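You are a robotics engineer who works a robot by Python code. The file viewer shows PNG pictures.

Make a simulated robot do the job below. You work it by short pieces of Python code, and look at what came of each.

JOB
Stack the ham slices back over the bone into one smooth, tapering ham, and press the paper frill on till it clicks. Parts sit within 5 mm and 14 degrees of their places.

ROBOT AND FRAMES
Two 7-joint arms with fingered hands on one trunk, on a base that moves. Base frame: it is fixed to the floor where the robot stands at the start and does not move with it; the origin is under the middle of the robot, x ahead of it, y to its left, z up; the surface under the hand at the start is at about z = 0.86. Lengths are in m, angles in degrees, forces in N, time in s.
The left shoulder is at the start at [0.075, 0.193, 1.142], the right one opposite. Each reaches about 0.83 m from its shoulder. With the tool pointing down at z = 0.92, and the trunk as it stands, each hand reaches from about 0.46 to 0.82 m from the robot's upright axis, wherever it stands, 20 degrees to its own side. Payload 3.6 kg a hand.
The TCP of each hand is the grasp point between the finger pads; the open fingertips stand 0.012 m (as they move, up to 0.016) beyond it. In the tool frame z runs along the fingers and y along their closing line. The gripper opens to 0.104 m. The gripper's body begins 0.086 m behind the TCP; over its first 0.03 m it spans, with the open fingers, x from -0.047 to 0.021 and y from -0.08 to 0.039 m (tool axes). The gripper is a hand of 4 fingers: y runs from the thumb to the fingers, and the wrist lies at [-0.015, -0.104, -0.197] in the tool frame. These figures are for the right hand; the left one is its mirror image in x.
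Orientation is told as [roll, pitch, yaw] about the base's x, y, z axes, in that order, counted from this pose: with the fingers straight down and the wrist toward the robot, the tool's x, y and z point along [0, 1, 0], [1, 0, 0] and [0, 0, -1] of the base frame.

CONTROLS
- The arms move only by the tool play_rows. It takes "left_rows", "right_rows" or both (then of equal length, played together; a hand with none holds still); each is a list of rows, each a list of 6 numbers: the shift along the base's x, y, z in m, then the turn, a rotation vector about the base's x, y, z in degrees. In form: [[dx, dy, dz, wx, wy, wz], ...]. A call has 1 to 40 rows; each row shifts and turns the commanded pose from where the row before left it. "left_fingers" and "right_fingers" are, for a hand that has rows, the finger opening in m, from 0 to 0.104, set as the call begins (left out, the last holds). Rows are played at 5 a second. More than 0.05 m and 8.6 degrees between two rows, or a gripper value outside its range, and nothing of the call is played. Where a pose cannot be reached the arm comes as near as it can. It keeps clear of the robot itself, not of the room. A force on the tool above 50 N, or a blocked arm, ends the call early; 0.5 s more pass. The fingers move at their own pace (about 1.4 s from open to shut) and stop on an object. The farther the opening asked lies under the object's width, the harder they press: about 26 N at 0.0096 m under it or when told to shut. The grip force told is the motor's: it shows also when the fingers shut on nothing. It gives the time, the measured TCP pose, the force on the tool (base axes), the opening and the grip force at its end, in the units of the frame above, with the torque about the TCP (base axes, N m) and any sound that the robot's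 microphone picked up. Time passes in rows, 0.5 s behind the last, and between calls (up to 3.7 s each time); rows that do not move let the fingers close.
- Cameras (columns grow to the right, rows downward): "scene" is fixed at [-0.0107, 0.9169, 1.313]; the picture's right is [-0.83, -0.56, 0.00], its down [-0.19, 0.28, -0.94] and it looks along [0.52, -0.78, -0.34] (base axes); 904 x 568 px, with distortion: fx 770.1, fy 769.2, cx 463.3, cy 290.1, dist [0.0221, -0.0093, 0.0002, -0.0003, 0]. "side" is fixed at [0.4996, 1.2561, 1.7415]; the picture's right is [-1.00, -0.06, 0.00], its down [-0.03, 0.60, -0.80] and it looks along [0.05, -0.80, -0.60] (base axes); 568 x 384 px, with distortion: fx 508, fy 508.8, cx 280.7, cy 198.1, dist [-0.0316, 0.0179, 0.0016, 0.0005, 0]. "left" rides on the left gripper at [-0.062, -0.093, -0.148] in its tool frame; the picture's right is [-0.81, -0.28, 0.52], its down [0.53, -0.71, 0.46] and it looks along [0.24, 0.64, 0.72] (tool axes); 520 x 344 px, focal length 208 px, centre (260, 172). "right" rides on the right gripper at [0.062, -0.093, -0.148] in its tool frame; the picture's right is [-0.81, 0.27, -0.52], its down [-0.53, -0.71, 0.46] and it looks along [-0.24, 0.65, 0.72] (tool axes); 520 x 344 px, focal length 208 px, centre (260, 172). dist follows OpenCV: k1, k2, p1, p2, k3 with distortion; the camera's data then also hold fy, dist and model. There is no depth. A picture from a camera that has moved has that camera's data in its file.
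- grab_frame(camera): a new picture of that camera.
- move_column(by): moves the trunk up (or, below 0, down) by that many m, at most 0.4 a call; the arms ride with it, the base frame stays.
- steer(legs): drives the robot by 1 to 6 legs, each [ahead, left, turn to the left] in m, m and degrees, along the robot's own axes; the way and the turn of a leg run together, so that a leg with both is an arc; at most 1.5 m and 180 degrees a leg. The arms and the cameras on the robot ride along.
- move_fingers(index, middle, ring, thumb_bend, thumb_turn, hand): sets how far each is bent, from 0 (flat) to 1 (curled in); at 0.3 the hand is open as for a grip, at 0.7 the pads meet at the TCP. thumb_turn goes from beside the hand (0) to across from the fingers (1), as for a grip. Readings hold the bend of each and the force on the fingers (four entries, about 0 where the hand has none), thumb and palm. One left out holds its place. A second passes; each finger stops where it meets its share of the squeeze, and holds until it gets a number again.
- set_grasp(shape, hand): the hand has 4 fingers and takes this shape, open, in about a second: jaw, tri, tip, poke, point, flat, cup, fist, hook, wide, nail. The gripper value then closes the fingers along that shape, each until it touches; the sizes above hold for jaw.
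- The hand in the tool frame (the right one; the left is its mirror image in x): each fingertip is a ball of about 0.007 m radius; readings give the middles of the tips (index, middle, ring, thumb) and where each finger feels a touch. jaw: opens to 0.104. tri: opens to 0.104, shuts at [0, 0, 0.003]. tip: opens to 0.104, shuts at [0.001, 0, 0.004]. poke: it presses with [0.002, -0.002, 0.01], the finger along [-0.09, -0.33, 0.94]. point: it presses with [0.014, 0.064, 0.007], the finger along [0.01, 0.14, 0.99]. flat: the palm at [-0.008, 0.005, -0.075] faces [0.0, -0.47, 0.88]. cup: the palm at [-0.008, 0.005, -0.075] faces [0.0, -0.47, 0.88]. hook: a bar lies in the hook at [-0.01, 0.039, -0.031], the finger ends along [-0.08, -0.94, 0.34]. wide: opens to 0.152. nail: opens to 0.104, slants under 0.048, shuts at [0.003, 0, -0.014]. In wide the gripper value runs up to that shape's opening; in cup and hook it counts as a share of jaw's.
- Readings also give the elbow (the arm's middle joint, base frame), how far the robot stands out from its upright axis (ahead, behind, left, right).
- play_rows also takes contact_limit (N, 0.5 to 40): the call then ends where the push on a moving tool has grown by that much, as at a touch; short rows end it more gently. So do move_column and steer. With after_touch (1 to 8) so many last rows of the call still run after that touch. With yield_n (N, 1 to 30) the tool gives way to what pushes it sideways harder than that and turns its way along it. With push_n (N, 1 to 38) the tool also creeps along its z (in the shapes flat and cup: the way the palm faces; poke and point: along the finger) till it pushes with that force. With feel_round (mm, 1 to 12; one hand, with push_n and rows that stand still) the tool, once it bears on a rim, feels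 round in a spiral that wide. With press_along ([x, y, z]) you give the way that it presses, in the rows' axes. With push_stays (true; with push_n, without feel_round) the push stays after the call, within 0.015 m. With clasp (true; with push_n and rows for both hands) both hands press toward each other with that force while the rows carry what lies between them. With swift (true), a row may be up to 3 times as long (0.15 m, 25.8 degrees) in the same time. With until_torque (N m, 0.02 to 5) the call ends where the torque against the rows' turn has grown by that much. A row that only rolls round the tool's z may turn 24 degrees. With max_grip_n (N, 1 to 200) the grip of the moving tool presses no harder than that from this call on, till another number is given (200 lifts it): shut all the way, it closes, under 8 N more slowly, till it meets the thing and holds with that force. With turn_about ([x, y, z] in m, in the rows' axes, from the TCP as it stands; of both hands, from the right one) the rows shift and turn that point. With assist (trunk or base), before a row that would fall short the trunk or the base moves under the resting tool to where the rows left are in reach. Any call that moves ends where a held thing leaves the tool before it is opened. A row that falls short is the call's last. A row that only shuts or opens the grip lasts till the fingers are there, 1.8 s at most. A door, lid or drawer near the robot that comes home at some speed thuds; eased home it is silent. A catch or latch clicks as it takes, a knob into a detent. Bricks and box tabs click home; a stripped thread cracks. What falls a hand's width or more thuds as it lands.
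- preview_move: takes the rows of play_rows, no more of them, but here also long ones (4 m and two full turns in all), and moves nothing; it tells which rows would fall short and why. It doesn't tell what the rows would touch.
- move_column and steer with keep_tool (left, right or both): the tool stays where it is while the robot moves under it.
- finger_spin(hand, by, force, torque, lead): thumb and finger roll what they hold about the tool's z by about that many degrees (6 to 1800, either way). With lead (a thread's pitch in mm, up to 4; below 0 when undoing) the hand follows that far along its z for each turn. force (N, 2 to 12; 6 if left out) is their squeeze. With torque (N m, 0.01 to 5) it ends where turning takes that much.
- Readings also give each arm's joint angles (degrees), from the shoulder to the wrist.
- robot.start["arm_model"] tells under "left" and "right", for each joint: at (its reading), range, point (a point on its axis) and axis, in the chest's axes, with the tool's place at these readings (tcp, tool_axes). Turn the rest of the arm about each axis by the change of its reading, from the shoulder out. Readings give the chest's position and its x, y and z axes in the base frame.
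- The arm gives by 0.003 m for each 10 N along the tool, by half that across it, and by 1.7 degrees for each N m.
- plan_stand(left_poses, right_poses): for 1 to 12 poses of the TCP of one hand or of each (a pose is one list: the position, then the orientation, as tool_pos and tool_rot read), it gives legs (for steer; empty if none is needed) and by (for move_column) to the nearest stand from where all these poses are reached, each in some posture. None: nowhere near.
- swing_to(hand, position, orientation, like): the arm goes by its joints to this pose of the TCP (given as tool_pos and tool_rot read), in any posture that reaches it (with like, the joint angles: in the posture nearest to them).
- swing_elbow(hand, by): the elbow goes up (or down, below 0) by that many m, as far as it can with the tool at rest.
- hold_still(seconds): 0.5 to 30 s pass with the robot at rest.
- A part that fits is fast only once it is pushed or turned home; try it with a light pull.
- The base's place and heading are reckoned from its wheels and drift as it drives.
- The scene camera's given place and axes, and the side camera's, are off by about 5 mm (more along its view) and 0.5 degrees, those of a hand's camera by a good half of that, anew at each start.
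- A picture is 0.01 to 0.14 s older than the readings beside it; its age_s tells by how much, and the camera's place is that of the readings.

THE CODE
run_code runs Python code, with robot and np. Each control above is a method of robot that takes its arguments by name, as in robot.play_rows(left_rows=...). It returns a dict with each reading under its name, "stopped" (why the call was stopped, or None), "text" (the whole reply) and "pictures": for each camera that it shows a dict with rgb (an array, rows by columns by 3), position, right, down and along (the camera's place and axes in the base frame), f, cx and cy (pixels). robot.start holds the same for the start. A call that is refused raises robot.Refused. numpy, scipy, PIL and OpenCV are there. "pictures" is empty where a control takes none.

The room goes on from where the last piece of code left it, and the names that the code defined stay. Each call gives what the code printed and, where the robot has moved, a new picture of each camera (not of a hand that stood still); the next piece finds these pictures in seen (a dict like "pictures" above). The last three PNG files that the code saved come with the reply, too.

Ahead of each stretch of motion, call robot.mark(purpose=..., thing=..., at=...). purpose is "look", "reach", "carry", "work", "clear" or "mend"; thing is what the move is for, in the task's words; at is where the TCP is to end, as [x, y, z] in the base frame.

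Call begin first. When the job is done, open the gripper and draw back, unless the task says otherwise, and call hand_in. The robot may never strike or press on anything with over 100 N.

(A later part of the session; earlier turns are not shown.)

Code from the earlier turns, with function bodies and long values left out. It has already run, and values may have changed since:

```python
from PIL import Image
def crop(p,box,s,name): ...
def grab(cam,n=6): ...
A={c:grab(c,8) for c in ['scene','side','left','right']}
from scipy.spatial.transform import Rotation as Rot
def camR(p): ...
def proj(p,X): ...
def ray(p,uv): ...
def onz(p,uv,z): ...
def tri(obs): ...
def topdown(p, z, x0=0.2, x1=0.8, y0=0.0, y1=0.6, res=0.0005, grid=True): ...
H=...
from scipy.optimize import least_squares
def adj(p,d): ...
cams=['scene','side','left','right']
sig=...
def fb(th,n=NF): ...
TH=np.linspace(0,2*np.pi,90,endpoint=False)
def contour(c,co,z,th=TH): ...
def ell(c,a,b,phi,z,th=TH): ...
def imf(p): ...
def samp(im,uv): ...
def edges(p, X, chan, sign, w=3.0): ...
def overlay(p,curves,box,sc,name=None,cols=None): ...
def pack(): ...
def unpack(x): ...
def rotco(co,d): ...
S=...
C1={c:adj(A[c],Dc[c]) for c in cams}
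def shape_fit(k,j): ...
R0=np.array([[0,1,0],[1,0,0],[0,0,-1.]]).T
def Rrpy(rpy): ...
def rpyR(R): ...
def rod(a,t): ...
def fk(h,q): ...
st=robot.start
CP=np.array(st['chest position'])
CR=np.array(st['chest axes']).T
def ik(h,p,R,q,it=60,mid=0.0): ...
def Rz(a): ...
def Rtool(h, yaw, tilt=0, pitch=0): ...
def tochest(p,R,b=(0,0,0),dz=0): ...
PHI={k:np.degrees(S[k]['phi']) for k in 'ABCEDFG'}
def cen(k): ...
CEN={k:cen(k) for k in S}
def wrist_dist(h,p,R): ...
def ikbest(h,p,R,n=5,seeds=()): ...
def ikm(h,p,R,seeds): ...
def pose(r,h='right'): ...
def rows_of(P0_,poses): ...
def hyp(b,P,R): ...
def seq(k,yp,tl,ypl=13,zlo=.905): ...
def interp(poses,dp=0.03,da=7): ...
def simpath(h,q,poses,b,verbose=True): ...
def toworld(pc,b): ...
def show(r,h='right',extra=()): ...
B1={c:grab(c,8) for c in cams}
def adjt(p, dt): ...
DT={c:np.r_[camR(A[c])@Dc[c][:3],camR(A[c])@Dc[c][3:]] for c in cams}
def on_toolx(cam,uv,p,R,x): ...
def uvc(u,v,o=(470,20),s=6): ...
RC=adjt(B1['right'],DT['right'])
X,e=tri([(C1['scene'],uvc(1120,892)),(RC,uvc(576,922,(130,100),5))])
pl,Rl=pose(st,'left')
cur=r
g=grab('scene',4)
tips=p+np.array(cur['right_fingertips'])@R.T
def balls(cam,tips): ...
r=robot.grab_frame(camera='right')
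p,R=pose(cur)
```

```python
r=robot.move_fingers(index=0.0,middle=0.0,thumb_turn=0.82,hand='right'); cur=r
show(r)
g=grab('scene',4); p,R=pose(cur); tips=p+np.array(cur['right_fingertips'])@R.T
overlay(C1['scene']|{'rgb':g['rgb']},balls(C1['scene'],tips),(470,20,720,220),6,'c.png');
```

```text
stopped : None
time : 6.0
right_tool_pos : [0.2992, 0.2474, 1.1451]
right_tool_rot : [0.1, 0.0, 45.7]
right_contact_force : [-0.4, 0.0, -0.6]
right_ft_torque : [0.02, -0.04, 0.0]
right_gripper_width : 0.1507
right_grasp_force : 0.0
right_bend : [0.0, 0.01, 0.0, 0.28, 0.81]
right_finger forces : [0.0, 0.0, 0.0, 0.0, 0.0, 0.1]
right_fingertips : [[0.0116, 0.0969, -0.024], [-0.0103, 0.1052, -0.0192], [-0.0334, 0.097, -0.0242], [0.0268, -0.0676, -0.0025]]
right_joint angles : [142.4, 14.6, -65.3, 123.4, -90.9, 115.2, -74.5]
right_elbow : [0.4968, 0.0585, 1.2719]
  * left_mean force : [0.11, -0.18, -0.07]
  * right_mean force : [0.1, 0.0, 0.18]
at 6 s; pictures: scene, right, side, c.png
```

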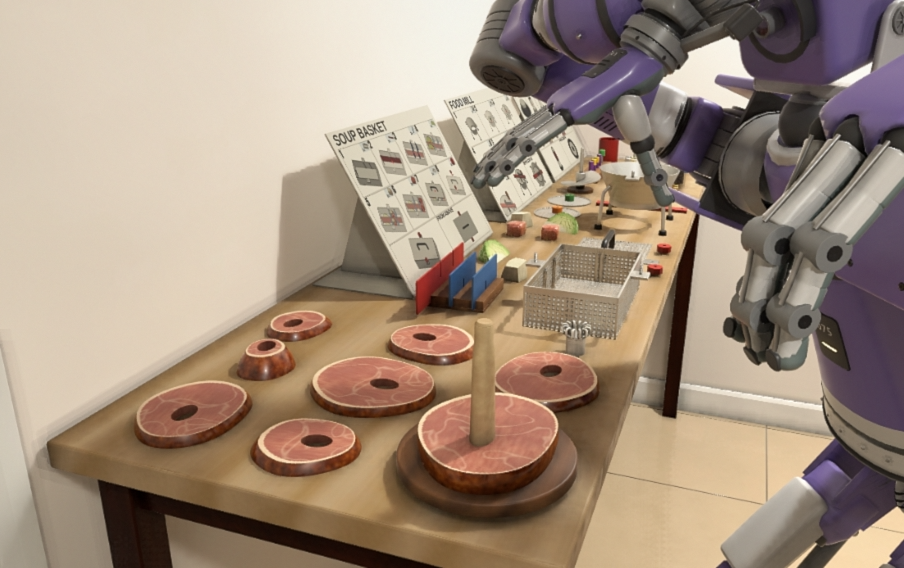

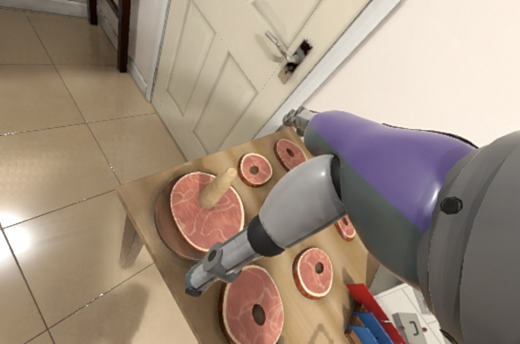

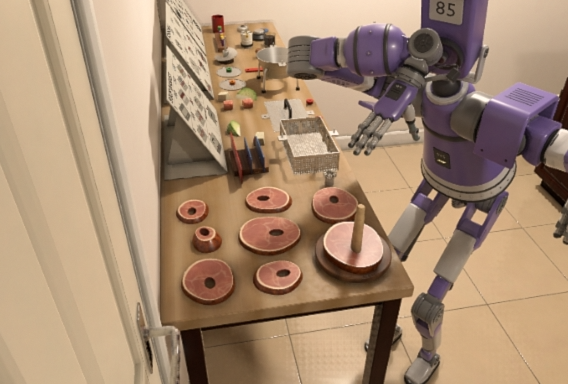

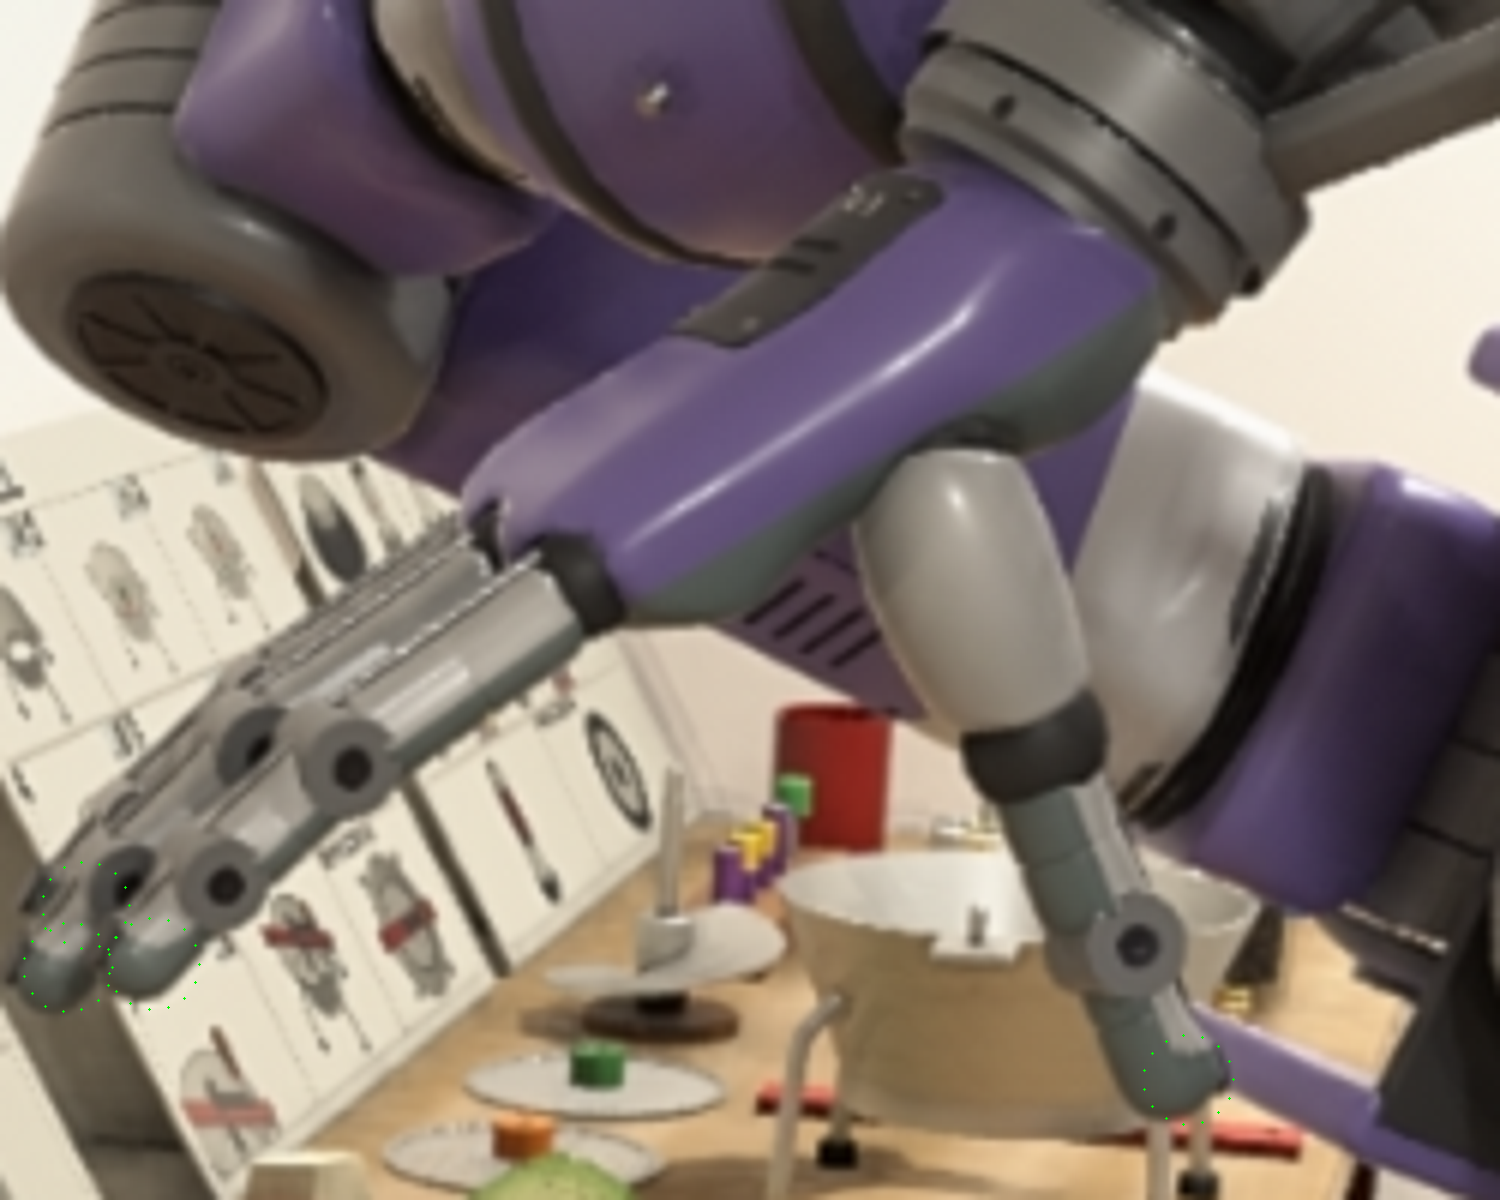

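```python
from scipy.interpolate import interp1d
ZT=0.858; BIAS=0.0006
THF=np.linspace(0,2*np.pi,720,endpoint=False)
def rim(k,z=None):
    co=S[k]['co'].copy(); co[0]-=BIAS; return contour(S[k]['c'],co,S[k]['z'] if z is None else z,THF)
def widths(k):
    X=rim(k)[:,:2]; out=[]
    for d in range(-40,41,5):
        a=np.radians(PHI[k]+90+d); u=np.array([np.cos(a),np.sin(a)]); v=np.array([-u[1],u[0]]); s=X@u
        out.append((d,round((s.max()-s.min())*1e3,1),round((X[s.argmax()]-CEN[k])@v*1e3,1),round((X[s.argmin()]-CEN[k])@v*1e3,1)))
    return out
print(np.array(widths('A')))
# finger paths under move_fingers (tool frame, mm): y -> x, z
PATH={'m':np.array([[105.2,-10.3,-19.2],[84.1,-11.4,-4.8],[58.6,-10.9,4.1]]),
      'r':np.array([[97,-33.4,-24.2],[87.7,-31.5,-15.8],[59,-28.1,-0.3]]),
      'i':np.array([[96.9,11.6,-24.],[87.7,10.4,-15.4],[57.6,6.1,2.9]]),
      't':np.array([[-67.6,26.8,-2.5],[-60,27.8,0.8],[-45,28.5,4.0]])}
def tipat(f,y):
    P=PATH[f]; return np.array([np.polyval(np.polyfit(P[:,0],P[:,1],2),y),y,np.polyval(np.polyfit(P[:,0],P[:,2],2),y)])*1e-3
def axis_at(f,y):
    if f=='t': s=np.radians(17+(-y-59)*1.0); a=np.array([.25,-np.sin(s),np.cos(s)])
    else: s=np.radians({'m':np.interp(y,[58.6,84,105],[-10,19,48]),'r':np.interp(y,[59,87.7,97],[0,28,42]),'i':np.interp(y,[57.6,87.7,97],[5,30,45])}[f]); a=np.array([0,np.sin(s),np.cos(s)])
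    return a/np.linalg.norm(a)
def capgap(k,tip,ax,zs=None):
    X=rim(k); d=X-tip; t=np.clip(d@ax,-0.02,0); v=d-t[:,None]*ax; n=np.linalg.norm(v,axis=1); i=n.argmin()
    return n[i]-0.007,X[i],v[i]/n[i]
def plan_grip(k,ym,tilt,dang=0,hl=0.0085,ht=0.0085,wr=0.35,off=0.0,verbose=True):
    a=np.radians(PHI[k]+90+dang); g=np.array([np.cos(a),np.sin(a),0]); v=np.array([-g[1],g[0],0]) # v: toward the hole's side
    def build(x):
        R=Rz(PHI[k]+90+x[3])@Rot.from_euler('x',x[4],degrees=True).as_matrix()@Rot.from_euler('y',x[5],degrees=True).as_matrix()@R0
        p=np.array([*CEN[k],ZT])+x[:3]*1e-3; ys={'t':x[6],'m':ym,'r':x[7]}
        T={f:p+R@tipat(f,y) for f,y in ys.items()}; G={f:capgap(k,T[f],R@axis_at(f,y)) for f,y in ys.items()}
        return p,R,ys,T,G
    def rs(x):
        p,R,ys,T,G=build(x); F=(1-wr)*G['m'][1]+wr*G['r'][1]; c=np.array([*CEN[k],0])
        return np.r_[[G[f][0] for f in 'tmr'],T['t'][2]-ZT-ht,min(T['r'][2],T['m'][2])-ZT-hl if wr>0 else T['m'][2]-ZT-hl,(F-c)@v+off,(G['t'][1]-c)@v+off,(x[4]-tilt)*1e-3]*1e3
    f=least_squares(rs,[0,0,10,-13,tilt,0,-60,ym-7],diff_step=None,x_scale=1,method='lm')
    f=least_squares(rs,f.x+1e-3,diff_step=1e-2)
    p,R,ys,T,G=build(f.x)
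    if verbose:
        print(k,'res',np.round(f.fun,2),'x',np.round(f.x,1)); print(' p',p,'rpy',rpyR(R))
        for q in 'tmr': print(' ',q,'y %.1f'%ys[q],'tip',T[q],'h %.1f'%((T[q][2]-ZT)*1e3),'normal down %.1f'%np.degrees(np.arcsin(-G[q][2][2])),'az %.1f'%(np.degrees(np.arctan2(G[q][2][1],G[q][2][0]))-PHI[k]))
        hc=np.array([*S[k]['c'],ZT]); 
        for hh in [0.06,0.07,0.08,0.09,0.10,0.128]: print('   bone at',hh,'tool',np.round(R.T@(hc+[0,0,hh]-p)*1e3,1))
    return p,R
gA=plan_grip('A',91,16)
```

```text
[[-40.  145.5  -5.2  13.4]
 [-35.  143.9  -3.9  13.8]
 [-30.  142.4  -2.7  14.1]
 [-25.  140.9  -2.4  14.2]
 [-20.  139.5  -1.4  13.1]
 [-15.  138.3  -1.3  10.7]
 [-10.  137.5  -1.3   6.3]
 [ -5.  137.1  -1.4  -0.4]
 [  0.  137.2  -1.5  -6. ]
 [  5.  137.8  -1.8  -9.7]
 [ 10.  138.6  -1.6 -11.6]
 [ 15.  139.5  -1.5 -13.1]
 [ 20.  140.6  -1.  -13.9]
 [ 25.  141.8   0.5 -14. ]
 [ 30.  143.2   3.4 -13.2]
 [ 35.  144.8   7.5 -12.5]
 [ 40.  146.8  12.3 -11.7]]
A res [  0.     0.     0.     0.    -0.   -36.21  40.84   0.  ] x [  0.  -11.4   4.2 -13.   16.   -0.  -47.9  84.5]
 p [0.5794 0.2415 0.8622] rpy [16.001  -0.0109 85.4868]
  t y -47.9 tip [0.5473 0.196  0.8665] h 8.5 normal down -12.4 az -113.6
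  m y 91.0 tip [0.5997 0.3312 0.8676] h 9.6 normal down 27.0 az -113.3
  r y 84.5 tip [0.6193 0.3232 0.8665] h 8.5 normal down 18.8 az -125.0
   bone at 0.06 tool [ 33.1   7.9 -48.5]
   bone at 0.07 tool [ 35.8   7.9 -58.1]
   bone at 0.08 tool [ 38.6   7.9 -67.8]
   bone at 0.09 tool [ 41.3   7.9 -77.4]
   bone at 0.1 tool [ 44.1   7.9 -87. ]
   bone at 0.128 tool [  51.8    7.9 -113.9]
at 6 s; pictures: none, as the robot has not moved
```

```python
THF=np.linspace(0,2*np.pi,3600,endpoint=False)
def gn(rs,x,h=0.5,n=30,mx=4):
    x=np.array(x,float)
    for _ in range(n):
        r=rs(x); J=np.array([(rs(x+h*e)-rs(x-h*e))/(2*h) for e in np.eye(len(x))]).T
        d=-np.linalg.solve(J.T@J+1e-4*np.eye(len(x)),J.T@r); d*=min(1,mx/max(np.abs(d).max(),1e-9)); x+=d
        if np.abs(d).max()<0.02: break
    return x,rs(x)
def plan_grip(k,ym,tilt,dang=0,hl=0.0085,ht=0.0085,wr=0.35,off=0.0,verbose=True,yt0=-66):
    a=np.radians(PHI[k]+90+dang); g=np.array([np.cos(a),np.sin(a),0]); v=np.array([-g[1],g[0],0]); RM=rim(k)
    def cg(tip,ax):
        d=RM-tip; t=np.clip(d@ax,-0.02,0); vv=d-t[:,None]*ax; n=np.linalg.norm(vv,axis=1); i=n.argmin()
        sg=1 if vv[i][:2]@(CEN[k]-RM[i][:2])>0 else -1
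        return sg*n[i]-0.007,RM[i],vv[i]/n[i]
    def build(x):
        R=Rz(PHI[k]+90+dang+x[3])@Rot.from_euler('x',tilt,degrees=True).as_matrix()@Rot.from_euler('y',x[4],degrees=True).as_matrix()@R0
        p=np.array([*CEN[k],ZT])+(x[0]*g+x[1]*v+[0,0,x[2]])*1e-3; ys={'t':x[5],'m':ym,'r':x[6]}
        T={f:p+R@tipat(f,y) for f,y in ys.items()}; G={f:cg(T[f],R@axis_at(f,y)) for f,y in ys.items()}
        return p,R,ys,T,G
    def rs(x):
        p,R,ys,T,G=build(x); F=(1-wr)*G['m'][1]+wr*G['r'][1]; c=np.array([*CEN[k],0])
        return np.r_[[G[f][0] for f in 'tmr'],T['t'][2]-ZT-ht,min(T['r'][2],T['m'][2])-ZT-hl if wr>0 else T['m'][2]-ZT-hl,(F-c)@v+off,(G['t'][1]-c)@v+off]*1e3
    x,rr=gn(rs,[-14,-4,4,-15,0,yt0,ym-4])
    p,R,ys,T,G=build(x)
    if verbose:
        print(k,'res',np.round(rr,2),'x',np.round(x,1)); print(' p',p,'rpy',rpyR(R))
        for q in 'tmr': print(' ',q,'y %.1f'%ys[q],'tip',T[q],'h %.1f'%((T[q][2]-ZT)*1e3),'normal down %.1f'%np.degrees(np.arcsin(-G[q][2][2])),'az %.1f'%(np.degrees(np.arctan2(G[q][2][1],G[q][2][0]))-PHI[k]))
        hc=np.array([*S[k]['c'],ZT]); 
        for hh in [0.06,0.07,0.08,0.09,0.128]: print('   bone at',hh,'tool',np.round(R.T@(hc+[0,0,hh]-p)*1e3,1))
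    return p,R
gA=plan_grip('A',91,16,dang=-4)
gA=plan_grip('A',92,18,dang=-4)
gA=plan_grip('A',92,18,dang=-4,wr=0.2,off=0.001)
```

```text
A res [-0.    0.   -0.   -0.   -0.    0.11 -0.06] x [-11.2  -3.8   2.7  17.7  -1.2 -60.3  84.2]
 p [0.5841 0.2421 0.8607] rpy [ 16.0034  -1.163  111.8371]
  t y -60.3 tip [0.5816 0.176  0.8665] h 8.5 normal down 27.3 az 85.3
  m y 91.0 tip [0.5625 0.3314 0.868 ] h 10.0 normal down 27.9 az -87.6
  r y 84.2 tip [0.5837 0.3326 0.8665] h 8.5 normal down 17.6 az -103.4
   bone at 0.06 tool [ 32.6  17.6 -49.9]
   bone at 0.07 tool [ 35.3  17.8 -59.5]
   bone at 0.08 tool [ 38.1  18.  -69.1]
   bone at 0.09 tool [ 40.9  18.2 -78.7]
   bone at 0.128 tool [  51.3   19.  -115.2]
A res [-0.   -0.   -0.    0.    0.   -0.04  0.06] x [-12.3  -3.7   2.6  17.9  -1.6 -59.   85.3]
 p [0.584  0.241  0.8606] rpy [ 18.0068  -1.5433 111.9058]
  t y -59.0 tip [0.5811 0.1761 0.8665] h 8.5 normal down 26.7 az 85.4
  m y 92.0 tip [0.5623 0.3312 0.8686] h 10.6 normal down 30.0 az -86.7
  r y 85.3 tip [0.5836 0.3327 0.8665] h 8.5 normal down 18.7 az -102.9
   bone at 0.06 tool [ 33.8  19.  -48.9]
   bone at 0.07 tool [ 36.9  19.3 -58.4]
   bone at 0.08 tool [ 40.   19.5 -67.9]
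   bone at 0.09 tool [ 43.1  19.8 -77.4]
   bone at 0.128 tool [  54.8   20.8 -113.5]
A res [ 0.    0.   -0.   -0.   -0.    0.02 -0.05] x [-12.3  -6.2   2.7  16.7  -1.8 -59.1  84.7]
 p [0.5865 0.2412 0.8607] rpy [ 18.0084  -1.7186 110.5946]
  t y -59.1 tip [0.5822 0.1762 0.8665] h 8.5 normal down 26.0 az 85.4
  m y 92.0 tip [0.5669 0.3319 0.869 ] h 11.0 normal down 29.4 az -90.4
  r y 84.7 tip [0.5882 0.3322 0.8665] h 8.5 normal down 17.2 az -106.4
   bone at 0.06 tool [ 36.4  19.5 -47.8]
   bone at 0.07 tool [ 39.5  19.8 -57.3]
   bone at 0.08 tool [ 42.6  20.1 -66.8]
   bone at 0.09 tool [ 45.7  20.4 -76.3]
   bone at 0.128 tool [  57.4   21.5 -112.4]
at 6 s; pictures: none, as the robot has not moved
```

```python
def upd(r):
    global cur,CP,CR
    cur=r; CP=np.array(r['chest position']); U,_,Vt=np.linalg.svd(np.array(r['chest axes']).T); CR=U@Vt
    return r
upd(cur)
gA=plan_grip('A',91.5,18,dang=-4,wr=0.25,off=0.0005)
pa=gA[0]+[0,0,0.09]
qq=None
for seed in [[110,48,-70,85,112,-75,-30],[118,48,-85,85,118,-70,-30],[125,48,-95,85,125,-70,-30]]:
    q,e,mg=ik('right',*tochest(pa,gA[1]),np.radians(seed),60); print(np.round(np.degrees(q)),e,CP+CR@fk('right',q)[3][3])
    if seed[0]==118: qq=q
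robot.mark(purpose='reach',thing='largest ham slice',at=[float(v) for v in gA[0]])
try:
    r=upd(robot.swing_to(hand='right',position=[float(v) for v in pa],orientation=[float(v) for v in rpyR(gA[1])],like=[float(v) for v in np.degrees(qq)])); show(r)
except robot.Refused as e: print('refused',e)
```

```text
A res [ 0.   -0.    0.    0.    0.    0.01  0.07] x [-11.8  -5.    2.7  17.   -1.9 -59.6  84.6]
 p [0.5853 0.2415 0.8607] rpy [ 18.0094  -1.8228 110.9253]
  t y -59.6 tip [0.5816 0.1761 0.8665] h 8.5 normal down 26.4 az 85.8
  m y 91.5 tip [0.5652 0.3316 0.8688] h 10.8 normal down 29.1 az -89.1
  r y 84.6 tip [0.5865 0.3324 0.8665] h 8.5 normal down 17.2 az -105.8
   bone at 0.06 tool [ 35.4  18.9 -48.2]
   bone at 0.07 tool [ 38.4  19.2 -57.7]
   bone at 0.08 tool [ 41.5  19.6 -67.2]
   bone at 0.09 tool [ 44.6  19.9 -76.7]
   bone at 0.128 tool [  56.4   21.1 -112.8]
[107.  48. -70.  75. 116. -77. -36.] 7.804718629634771e-05 [ 0.5728 -0.0951  1.0987]
[114.  50. -83.  75. 124. -72. -39.] 9.165820322702905e-05 [ 0.5754 -0.0981  1.1234]
[120.  50. -92.  76. 129. -69. -42.] 0.0001456830357201942 [ 0.5759 -0.0983  1.1406]
stopped : None
time : 11.0
right_tool_pos : [0.5855, 0.2428, 0.9514]
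right_tool_rot : [18.1, -1.9, 110.9]
right_contact_force : [0.7, 0.5, 0.0]
right_ft_torque : [-0.01, -0.02, -0.02]
right_gripper_width : 0.1508
right_grasp_force : 0.1
right_bend : [0.0, 0.0, 0.0, 0.28, 0.81]
right_finger forces : [0.0, 0.0, 0.1, 0.0, 0.0, 0.0]
right_fingertips : [[0.0112, 0.0963, -0.0238], [-0.0099, 0.1064, -0.0194], [-0.0334, 0.097, -0.0242], [0.0283, -0.0674, -0.0042]]
right_joint angles : [113.6, 49.4, -81.3, 75.4, 123.1, -73.0, -38.7]
right_elbow : [0.5775, -0.1011, 1.1187]
at 11 s; pictures: scene, right, side
```

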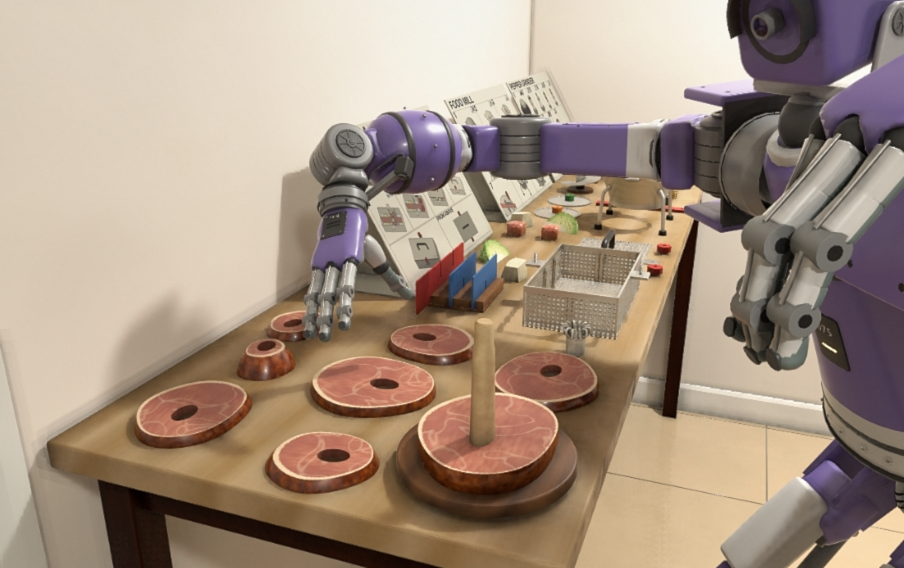

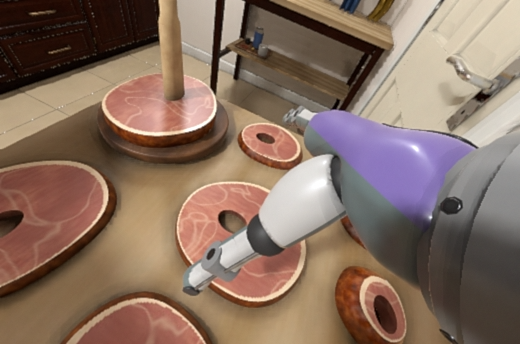

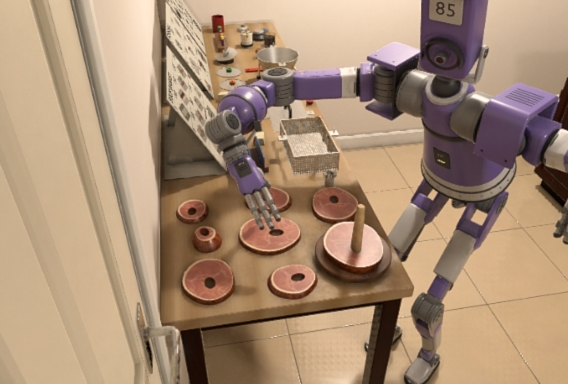

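```python
def grabs(cs=('scene','side','right'),n=6):
    G={c:grab(c,n) for c in cs}
    for c in G:
        if c in('left','right'): G[c]['cx']=259.5;G[c]['cy']=171.5
    return G
B2=grabs()
print({k:v for k,v in cur.items() if k not in st})
d=np.abs(B2['scene']['rgbf']-B1['scene']['rgbf']).max(2); Image.fromarray(np.clip(d*4,0,255).astype(np.uint8)).resize((1356,852)).save('a.png')
def allcv(ks='ABCDEFGU'): return [contour(S[k]['c'],S[k]['co'],S[k]['z']) for k in ks]+[ell(S[k]['c'],S[k]['a'],S[k]['b'],S[k]['phi'],S[k]['z'],TH[::3]) for k in ks if k!='U']
p,R=pose(cur); tips=p+np.array(cur['right_fingertips'])@R.T
overlay(adjt(B2['scene'],DT['scene']),allcv()+balls(C1['scene'],tips),(110,250,630,530),3,'b.png')
overlay(adjt(B2['right'],DT['right']),allcv()+balls(B2['right'],tips),(0,0,420,344),3.5,'c.png');
```

```text
{}
at 11 s; pictures: a.png, b.png, c.png
```

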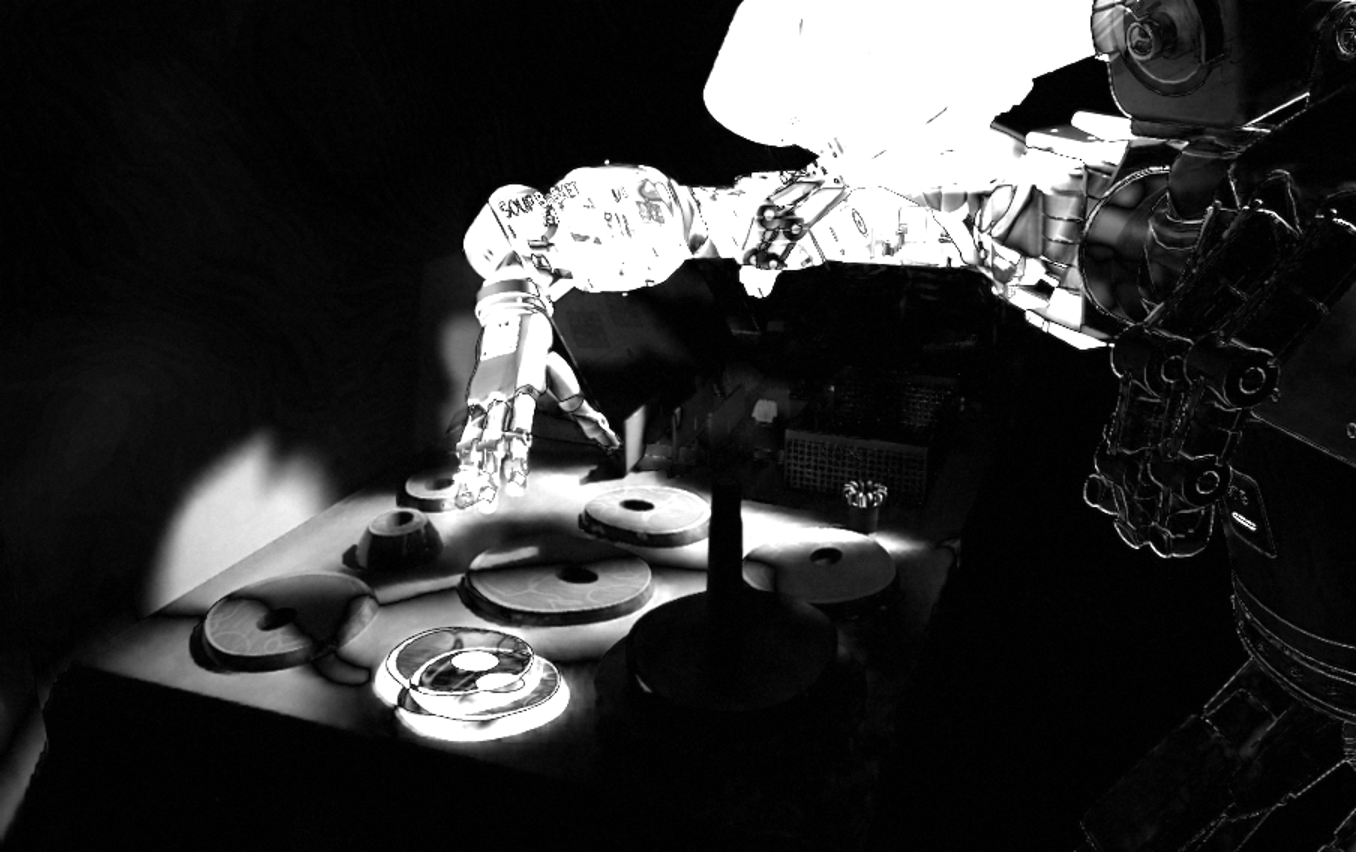

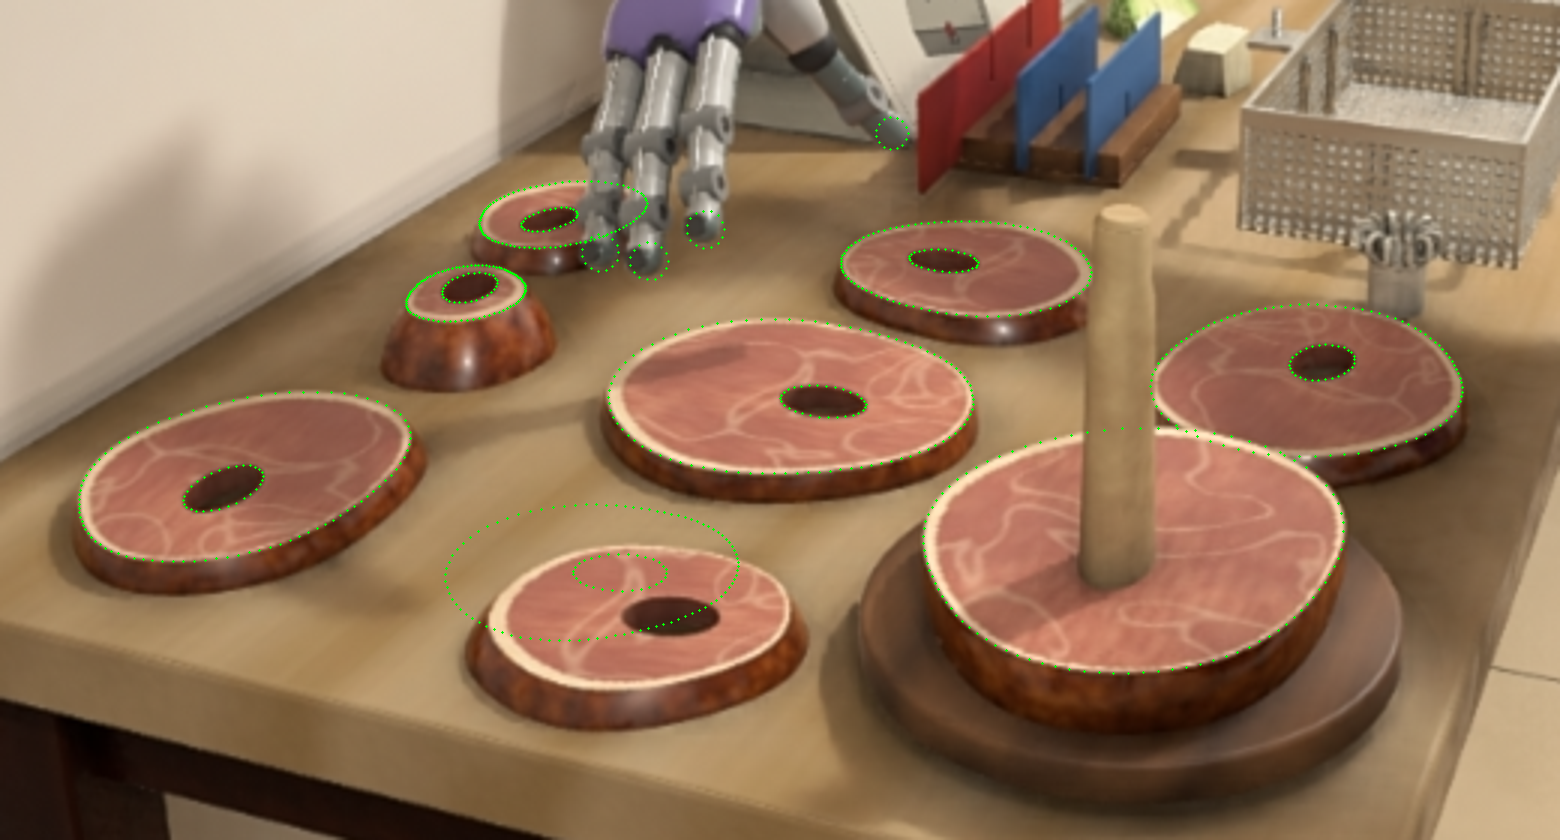

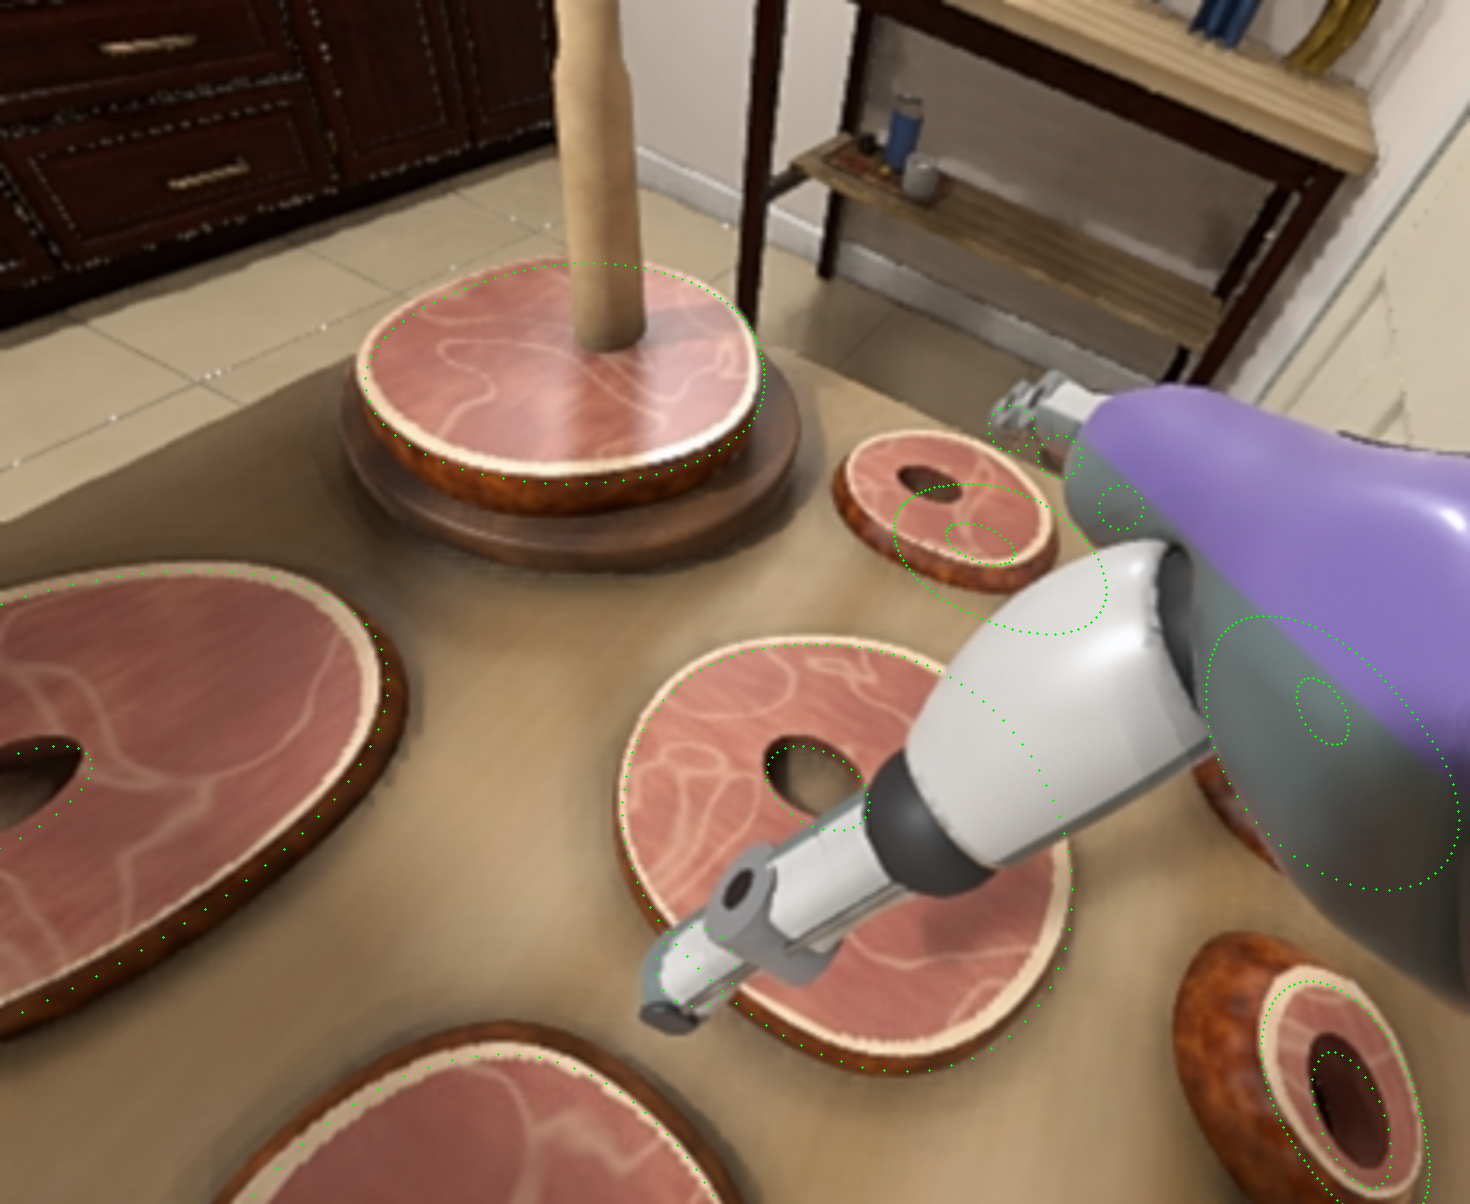

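```python
S['D2']=dict(S['D']); S['D2']['c']=onz(C1['scene'],[(333.3,455)],S['D']['z'])[0,:2]; print(S['D2']['c'])
keys=list(S)
views=[('scene',A['scene'],'ABCDEFGU'),('side',A['side'],'ABCDEFGU'),('left',A['left'],'ABCDEFGU'),('right',A['right'],'ABCDEFGU'),
       ('right',B1['right'],'DEU'),('left',B1['left'],'CDU'),('right',B2['right'],['A','B','E','G','U','D2']),('scene',B2['scene'],['D2']),('side',B2['side'],['D2'])]
VP=np.zeros((len(views),6))
def pack2():
    x=[DT[c] for c in cams]+[VP.ravel()]
    for k in keys:
        s=S[k]; x.append(np.r_[s['z'],s['co']]*1e3)
        if k!='U': x.append(np.r_[s['c']*1e3,s['a']*1e3,s['b']*1e3,np.degrees(s['phi'])])
    return np.concatenate(x)
def unpack2(x):
    n=24+6*len(views); D,T=unpack(np.r_[x[:24],x[n:]]); return D,x[24:n].reshape(-1,6),T
def vcam(i,D,V):
    c,p,_=views[i]; return adjt(p,D[c]+(V[i] if c in('left','right') else 0))
def colour_ok(I,e,n,t):
    ins=np.stack([samp(I[...,j],e-(5 if t==0 else -3)*n) for j in range(3)],-1)
    return ins[:,0]>1.15*ins[:,2]
sig['left']=sig['right']=[3,3,3,.3,.3,.3]
for it,w in enumerate([6,4,3,2,2]):
    obs=[]
    for i,(c,p,ks) in enumerate(views):
        I=imf(p); cam=vcam(i,DT,VP); ww=w if (i>=4 and c!='side') else min(w,2.5)
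        for k in ks:
            s=S[k]
            e,stg,n=edges(cam,contour(s['c'],s['co'],s['z']),I[...,1],-1,ww); obs.append((i,k,0,e,(stg>10)&colour_ok(I,e,n,0),n))
            if k!='U':
                e,stg,n=edges(cam,ell(s['c'],s['a'],s['b'],s['phi'],s['z'],TH[::3]),I[...,0],1,ww if i==6 else min(ww,2)); obs.append((i,k,1,e,(stg>10)&colour_ok(I,e,n,1),n))
    def res2(x):
        D,V,T=unpack2(x); C=[vcam(i,D,V) for i in range(len(views))]; r=[]
        for i,k,t,e,ok,n in obs:
            s=T[k]; X=contour(s['c'],s['co'],s['z']) if t==0 else ell(s['c'],s['a'],s['b'],s['phi'],s['z'],TH[::3])
            r.append(np.sum((proj(C[i],X)-e)*n,1)[ok]/(0.5 if it>1 else 1.0))
        r=np.concatenate(r); r=np.sign(r)*np.sqrt(np.log1p(r*r))*0.5
        zz=np.array([T[k]['z'] for k in ['A','B','C','D','E','F','D2']])
        return np.concatenate([r,(zz-zz.mean())/0.0002,(V/[.6,.6,.6,.1,.1,.1]).ravel()]+[D[c]/sig[c] for c in cams])
    f=least_squares(res2,pack2(),max_nfev=6); DT,VP,S=unpack2(f.x); print(it,f.cost,len(f.fun))
print(DT); print(VP)
for k in keys:
    s=S[k]; ph=s.get('phi',np.radians(-77)); print(k,s['c'],round(s['z'],4),[round(float(s[q])*1e3,1) for q in 'ab' if q in s],round(np.degrees(ph),1),np.round(rotco(s['co'],-ph)*1e3,1))
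C1={c:vcam(i,DT,VP) for i,c in enumerate(cams)}
bt=tri([(C1[c],np.array(uv)) for c,uv in H['top'].items()]+[(vcam(4,DT,VP),uvc(510,358,(130,100),5))]); print(bt); bt=bt[0]
overlay(vcam(6,DT,VP),allcv(['A','B','E','G','U','D2'])+[ell(bt,.0172,.012,np.radians(-77),S['U']['z'])]+balls(B2['right'],tips),(0,0,420,344),3.5,'c.png');
```

```text
[0.5003 0.4088]
0 52.11524478431542 4844
1 46.562500989861526 4877
2 121.37222712123908 4877
3 121.18915288413291 4876
4 120.88028604769306 4876
{'scene': array([-0.4464, -5.4434, -0.2276, -0.2307, -0.2834, -0.5099]), 'side': array([ 8.2093, -2.1285, -2.7934, -0.2896,  0.0795, -0.1272]), 'left': array([ 3.6836, -0.0048, -1.8297, -0.2041,  0.1826, -0.2609]), 'right': array([-1.114 ,  2.8792,  1.7806, -0.3235, -0.1087,  0.2754])}
[[-0.     -0.     -0.     -0.      0.     -0.    ]
 [-0.     -0.     -0.     -0.      0.      0.    ]
 [ 0.1037  0.2864 -0.0062 -0.1481 -0.0725 -0.0576]
 [ 0.1052  0.054  -0.3248  0.0389 -0.112  -0.133 ]
 [ 0.263  -0.421   0.2518  0.077   0.0539  0.0668]
 [ 0.0436 -0.2866 -0.067   0.1254  0.0928  0.0286]
 [-0.4127  0.4822  0.1442 -0.1519  0.0461  0.0967]
 [-0.     -0.      0.     -0.      0.      0.    ]
 [-0.     -0.     -0.     -0.      0.      0.    ]]
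A [0.5596 0.2504] 0.8712 [19.2, 13.4] 8.3 [73.  16.5 -0.2  6.5  0.3  0.4 -1.3  0.2 -0.8]
B [0.405  0.0974] 0.8713 [18.6, 13.2] 96.0 [68.4 15.  -0.2  6.3  0.6  0.4 -1.4  0.2 -0.6]
C [0.7033 0.4392] 0.8712 [18.3, 12.7] -69.1 [62.9 14.2  0.1  5.7  0.7  0.4 -1.2  0.2 -0.7]
D [0.5334 0.397 ] 0.8711 [17.3, 12.4] 23.0 [49.2 10.9 -0.3  4.4  0.1  0.3 -1.   0.1 -0.5]
E [0.6067 0.1038] 0.8711 [17.4, 12.3] 188.8 [56.7 12.3 -0.1  5.1 -0.2  0.4 -1.1 -0.1 -0.6]
F [0.7982 0.1754] 0.8712 [16.3, 11.5] -83.5 [41.3  9.2 -0.1  3.3  0.6  0.3 -0.7  0.1 -0.4]
G [0.7441 0.2756] 0.8852 [16.6, 11.8] 124.0 [27.1  5.7 -0.   2.7  0.2 -0.1 -0.5  0.2 -0.2]
U [0.3646 0.3353] 0.9034 [] -77.0 [76.3 18.1 -5.3  6.9  0.2  0.6 -2.   0.2 -0.8]
D2 [0.4979 0.4082] 0.8712 [17.3, 12.4] 23.6 [49.1 10.9 -0.3  4.1  0.1  0.2 -0.9  0.1 -0.4]
(array([0.3598, 0.3331, 1.0316]), [array([-0.2, -1.2]), array([-0.2,  0.4]), array([0.8, 0.8]), array([0.2, 0. ])])
at 11 s; pictures: c.png
```

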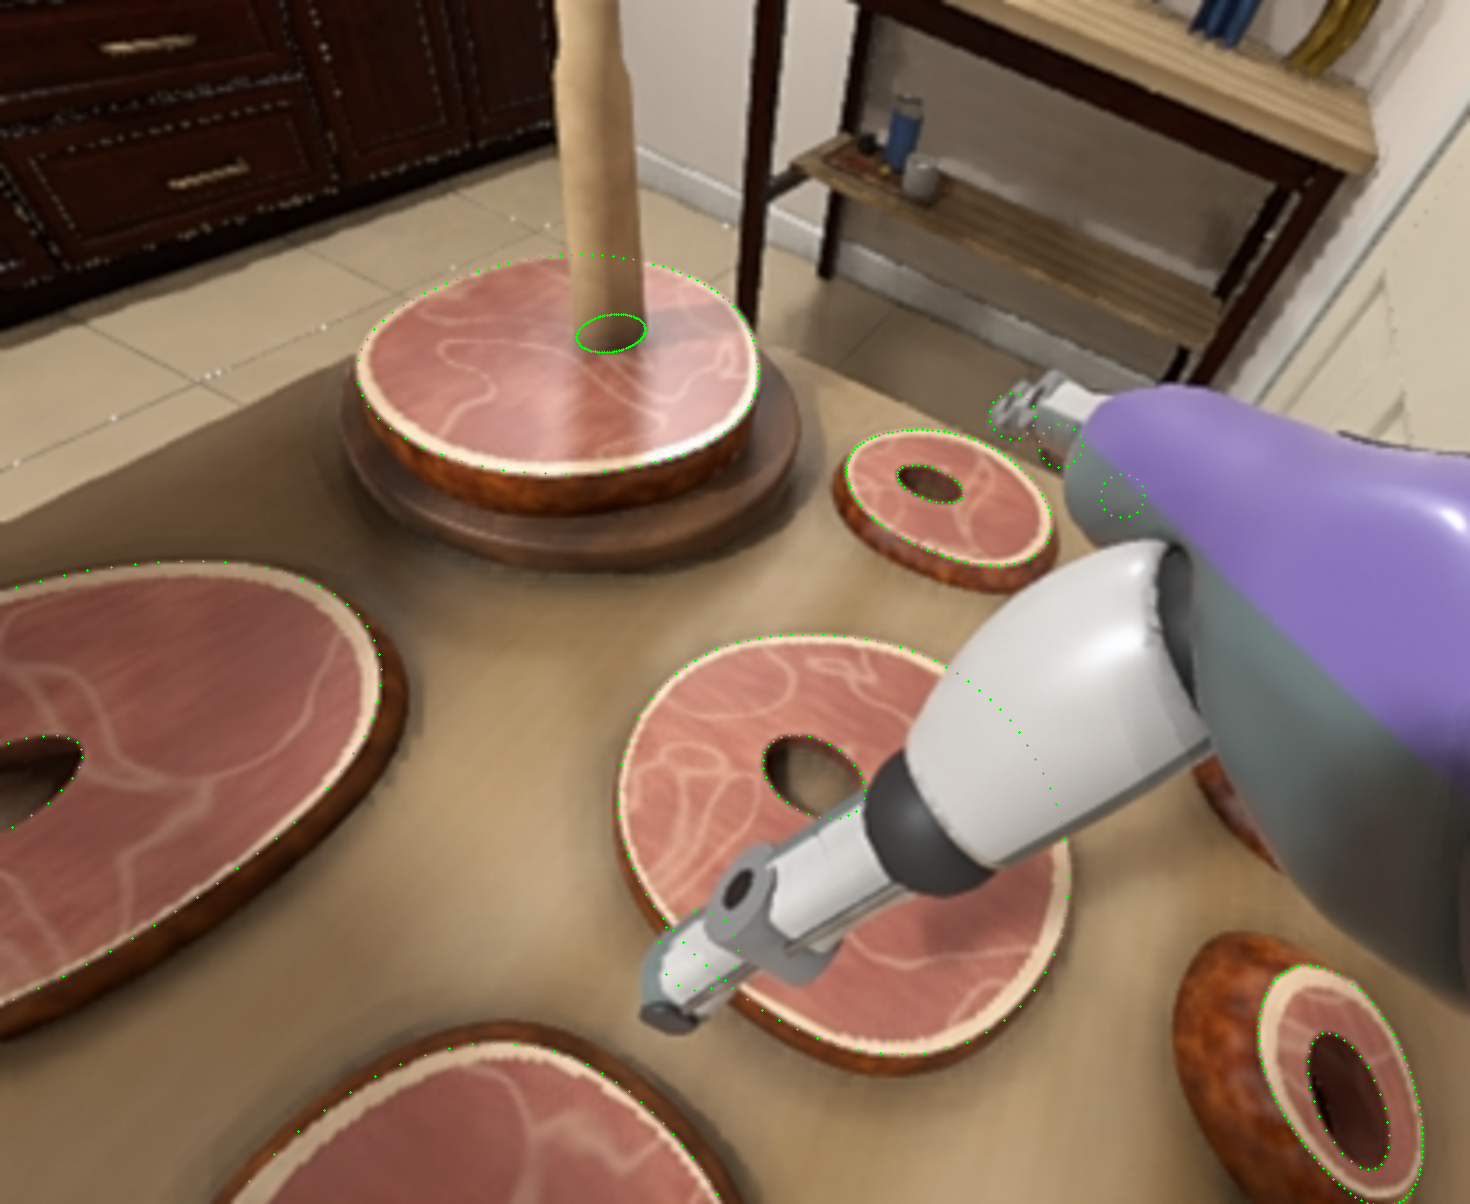

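```python
S['Dold']=S['D']; S['D']=S.pop('D2')
for k in 'ABCDEFG': PHI[k]=np.degrees(S[k]['phi']); CEN[k]=cen(k)
CEN['U']=cen('U')
vs=[(C1['scene']|{'rgbf':B2['scene']['rgbf']},'ABCDEG'),(vcam(6,DT,VP),'ABDEG'),(C1['right'],'ABE'),(C1['left'],'ABCE')]
sc0=dict(A=1.035,B=1.055,C=1.08,E=1.10,D=1.14,G=1.49); ks=list(sc0); x=np.r_[857.5,[sc0[k]*100 for k in ks]]
for it in range(3):
    ob=[]
    for cam,kk in vs:
        I=imf(cam)
        for k in kk:
            s=S[k]; Xb=contour(s['c'],s['co']*x[1+ks.index(k)]/100,x[0]*1e-3); e,stg,n=edges(cam,Xb,I[...,1],1,2.5)
            gap=np.sum((proj(cam,Xb)-proj(cam,contour(s['c'],s['co'],s['z'])))*n,1); ob.append((cam,k,e,(stg>6)&(gap>4.5),n))
    f=least_squares(lambda x:np.concatenate([np.sum((proj(cam,contour(S[k]['c'],S[k]['co']*x[1+ks.index(k)]/100,x[0]*1e-3))-e)*n,1)[ok] for cam,k,e,ok,n in ob]),x,loss='cauchy',f_scale=.5); x=f.x
    print(np.round(x,1),ks,len(f.fun),np.median(np.abs(f.fun)))
print([ (k,round(S[k]['co'][0]*x[1+ks.index(k)]*10,1)) for k in ks])
```

```text
[859.2 104.2 106.1 107.5 110.4 113.5 149.5] ['A', 'B', 'C', 'E', 'D', 'G'] 436 0.1964734286097437
[859.2 104.2 106.1 107.5 110.3 113.6 149.5] ['A', 'B', 'C', 'E', 'D', 'G'] 440 0.2037046683118952
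[859.2 104.2 106.1 107.5 110.4 113.6 149.5] ['A', 'B', 'C', 'E', 'D', 'G'] 439 0.2021794698271241
[('A', np.float64(76.0)), ('B', np.float64(72.6)), ('C', np.float64(67.7)), ('E', np.float64(62.5)), ('D', np.float64(55.8)), ('G', np.float64(40.6))]
at 11 s; pictures: none, as the robot has not moved
```

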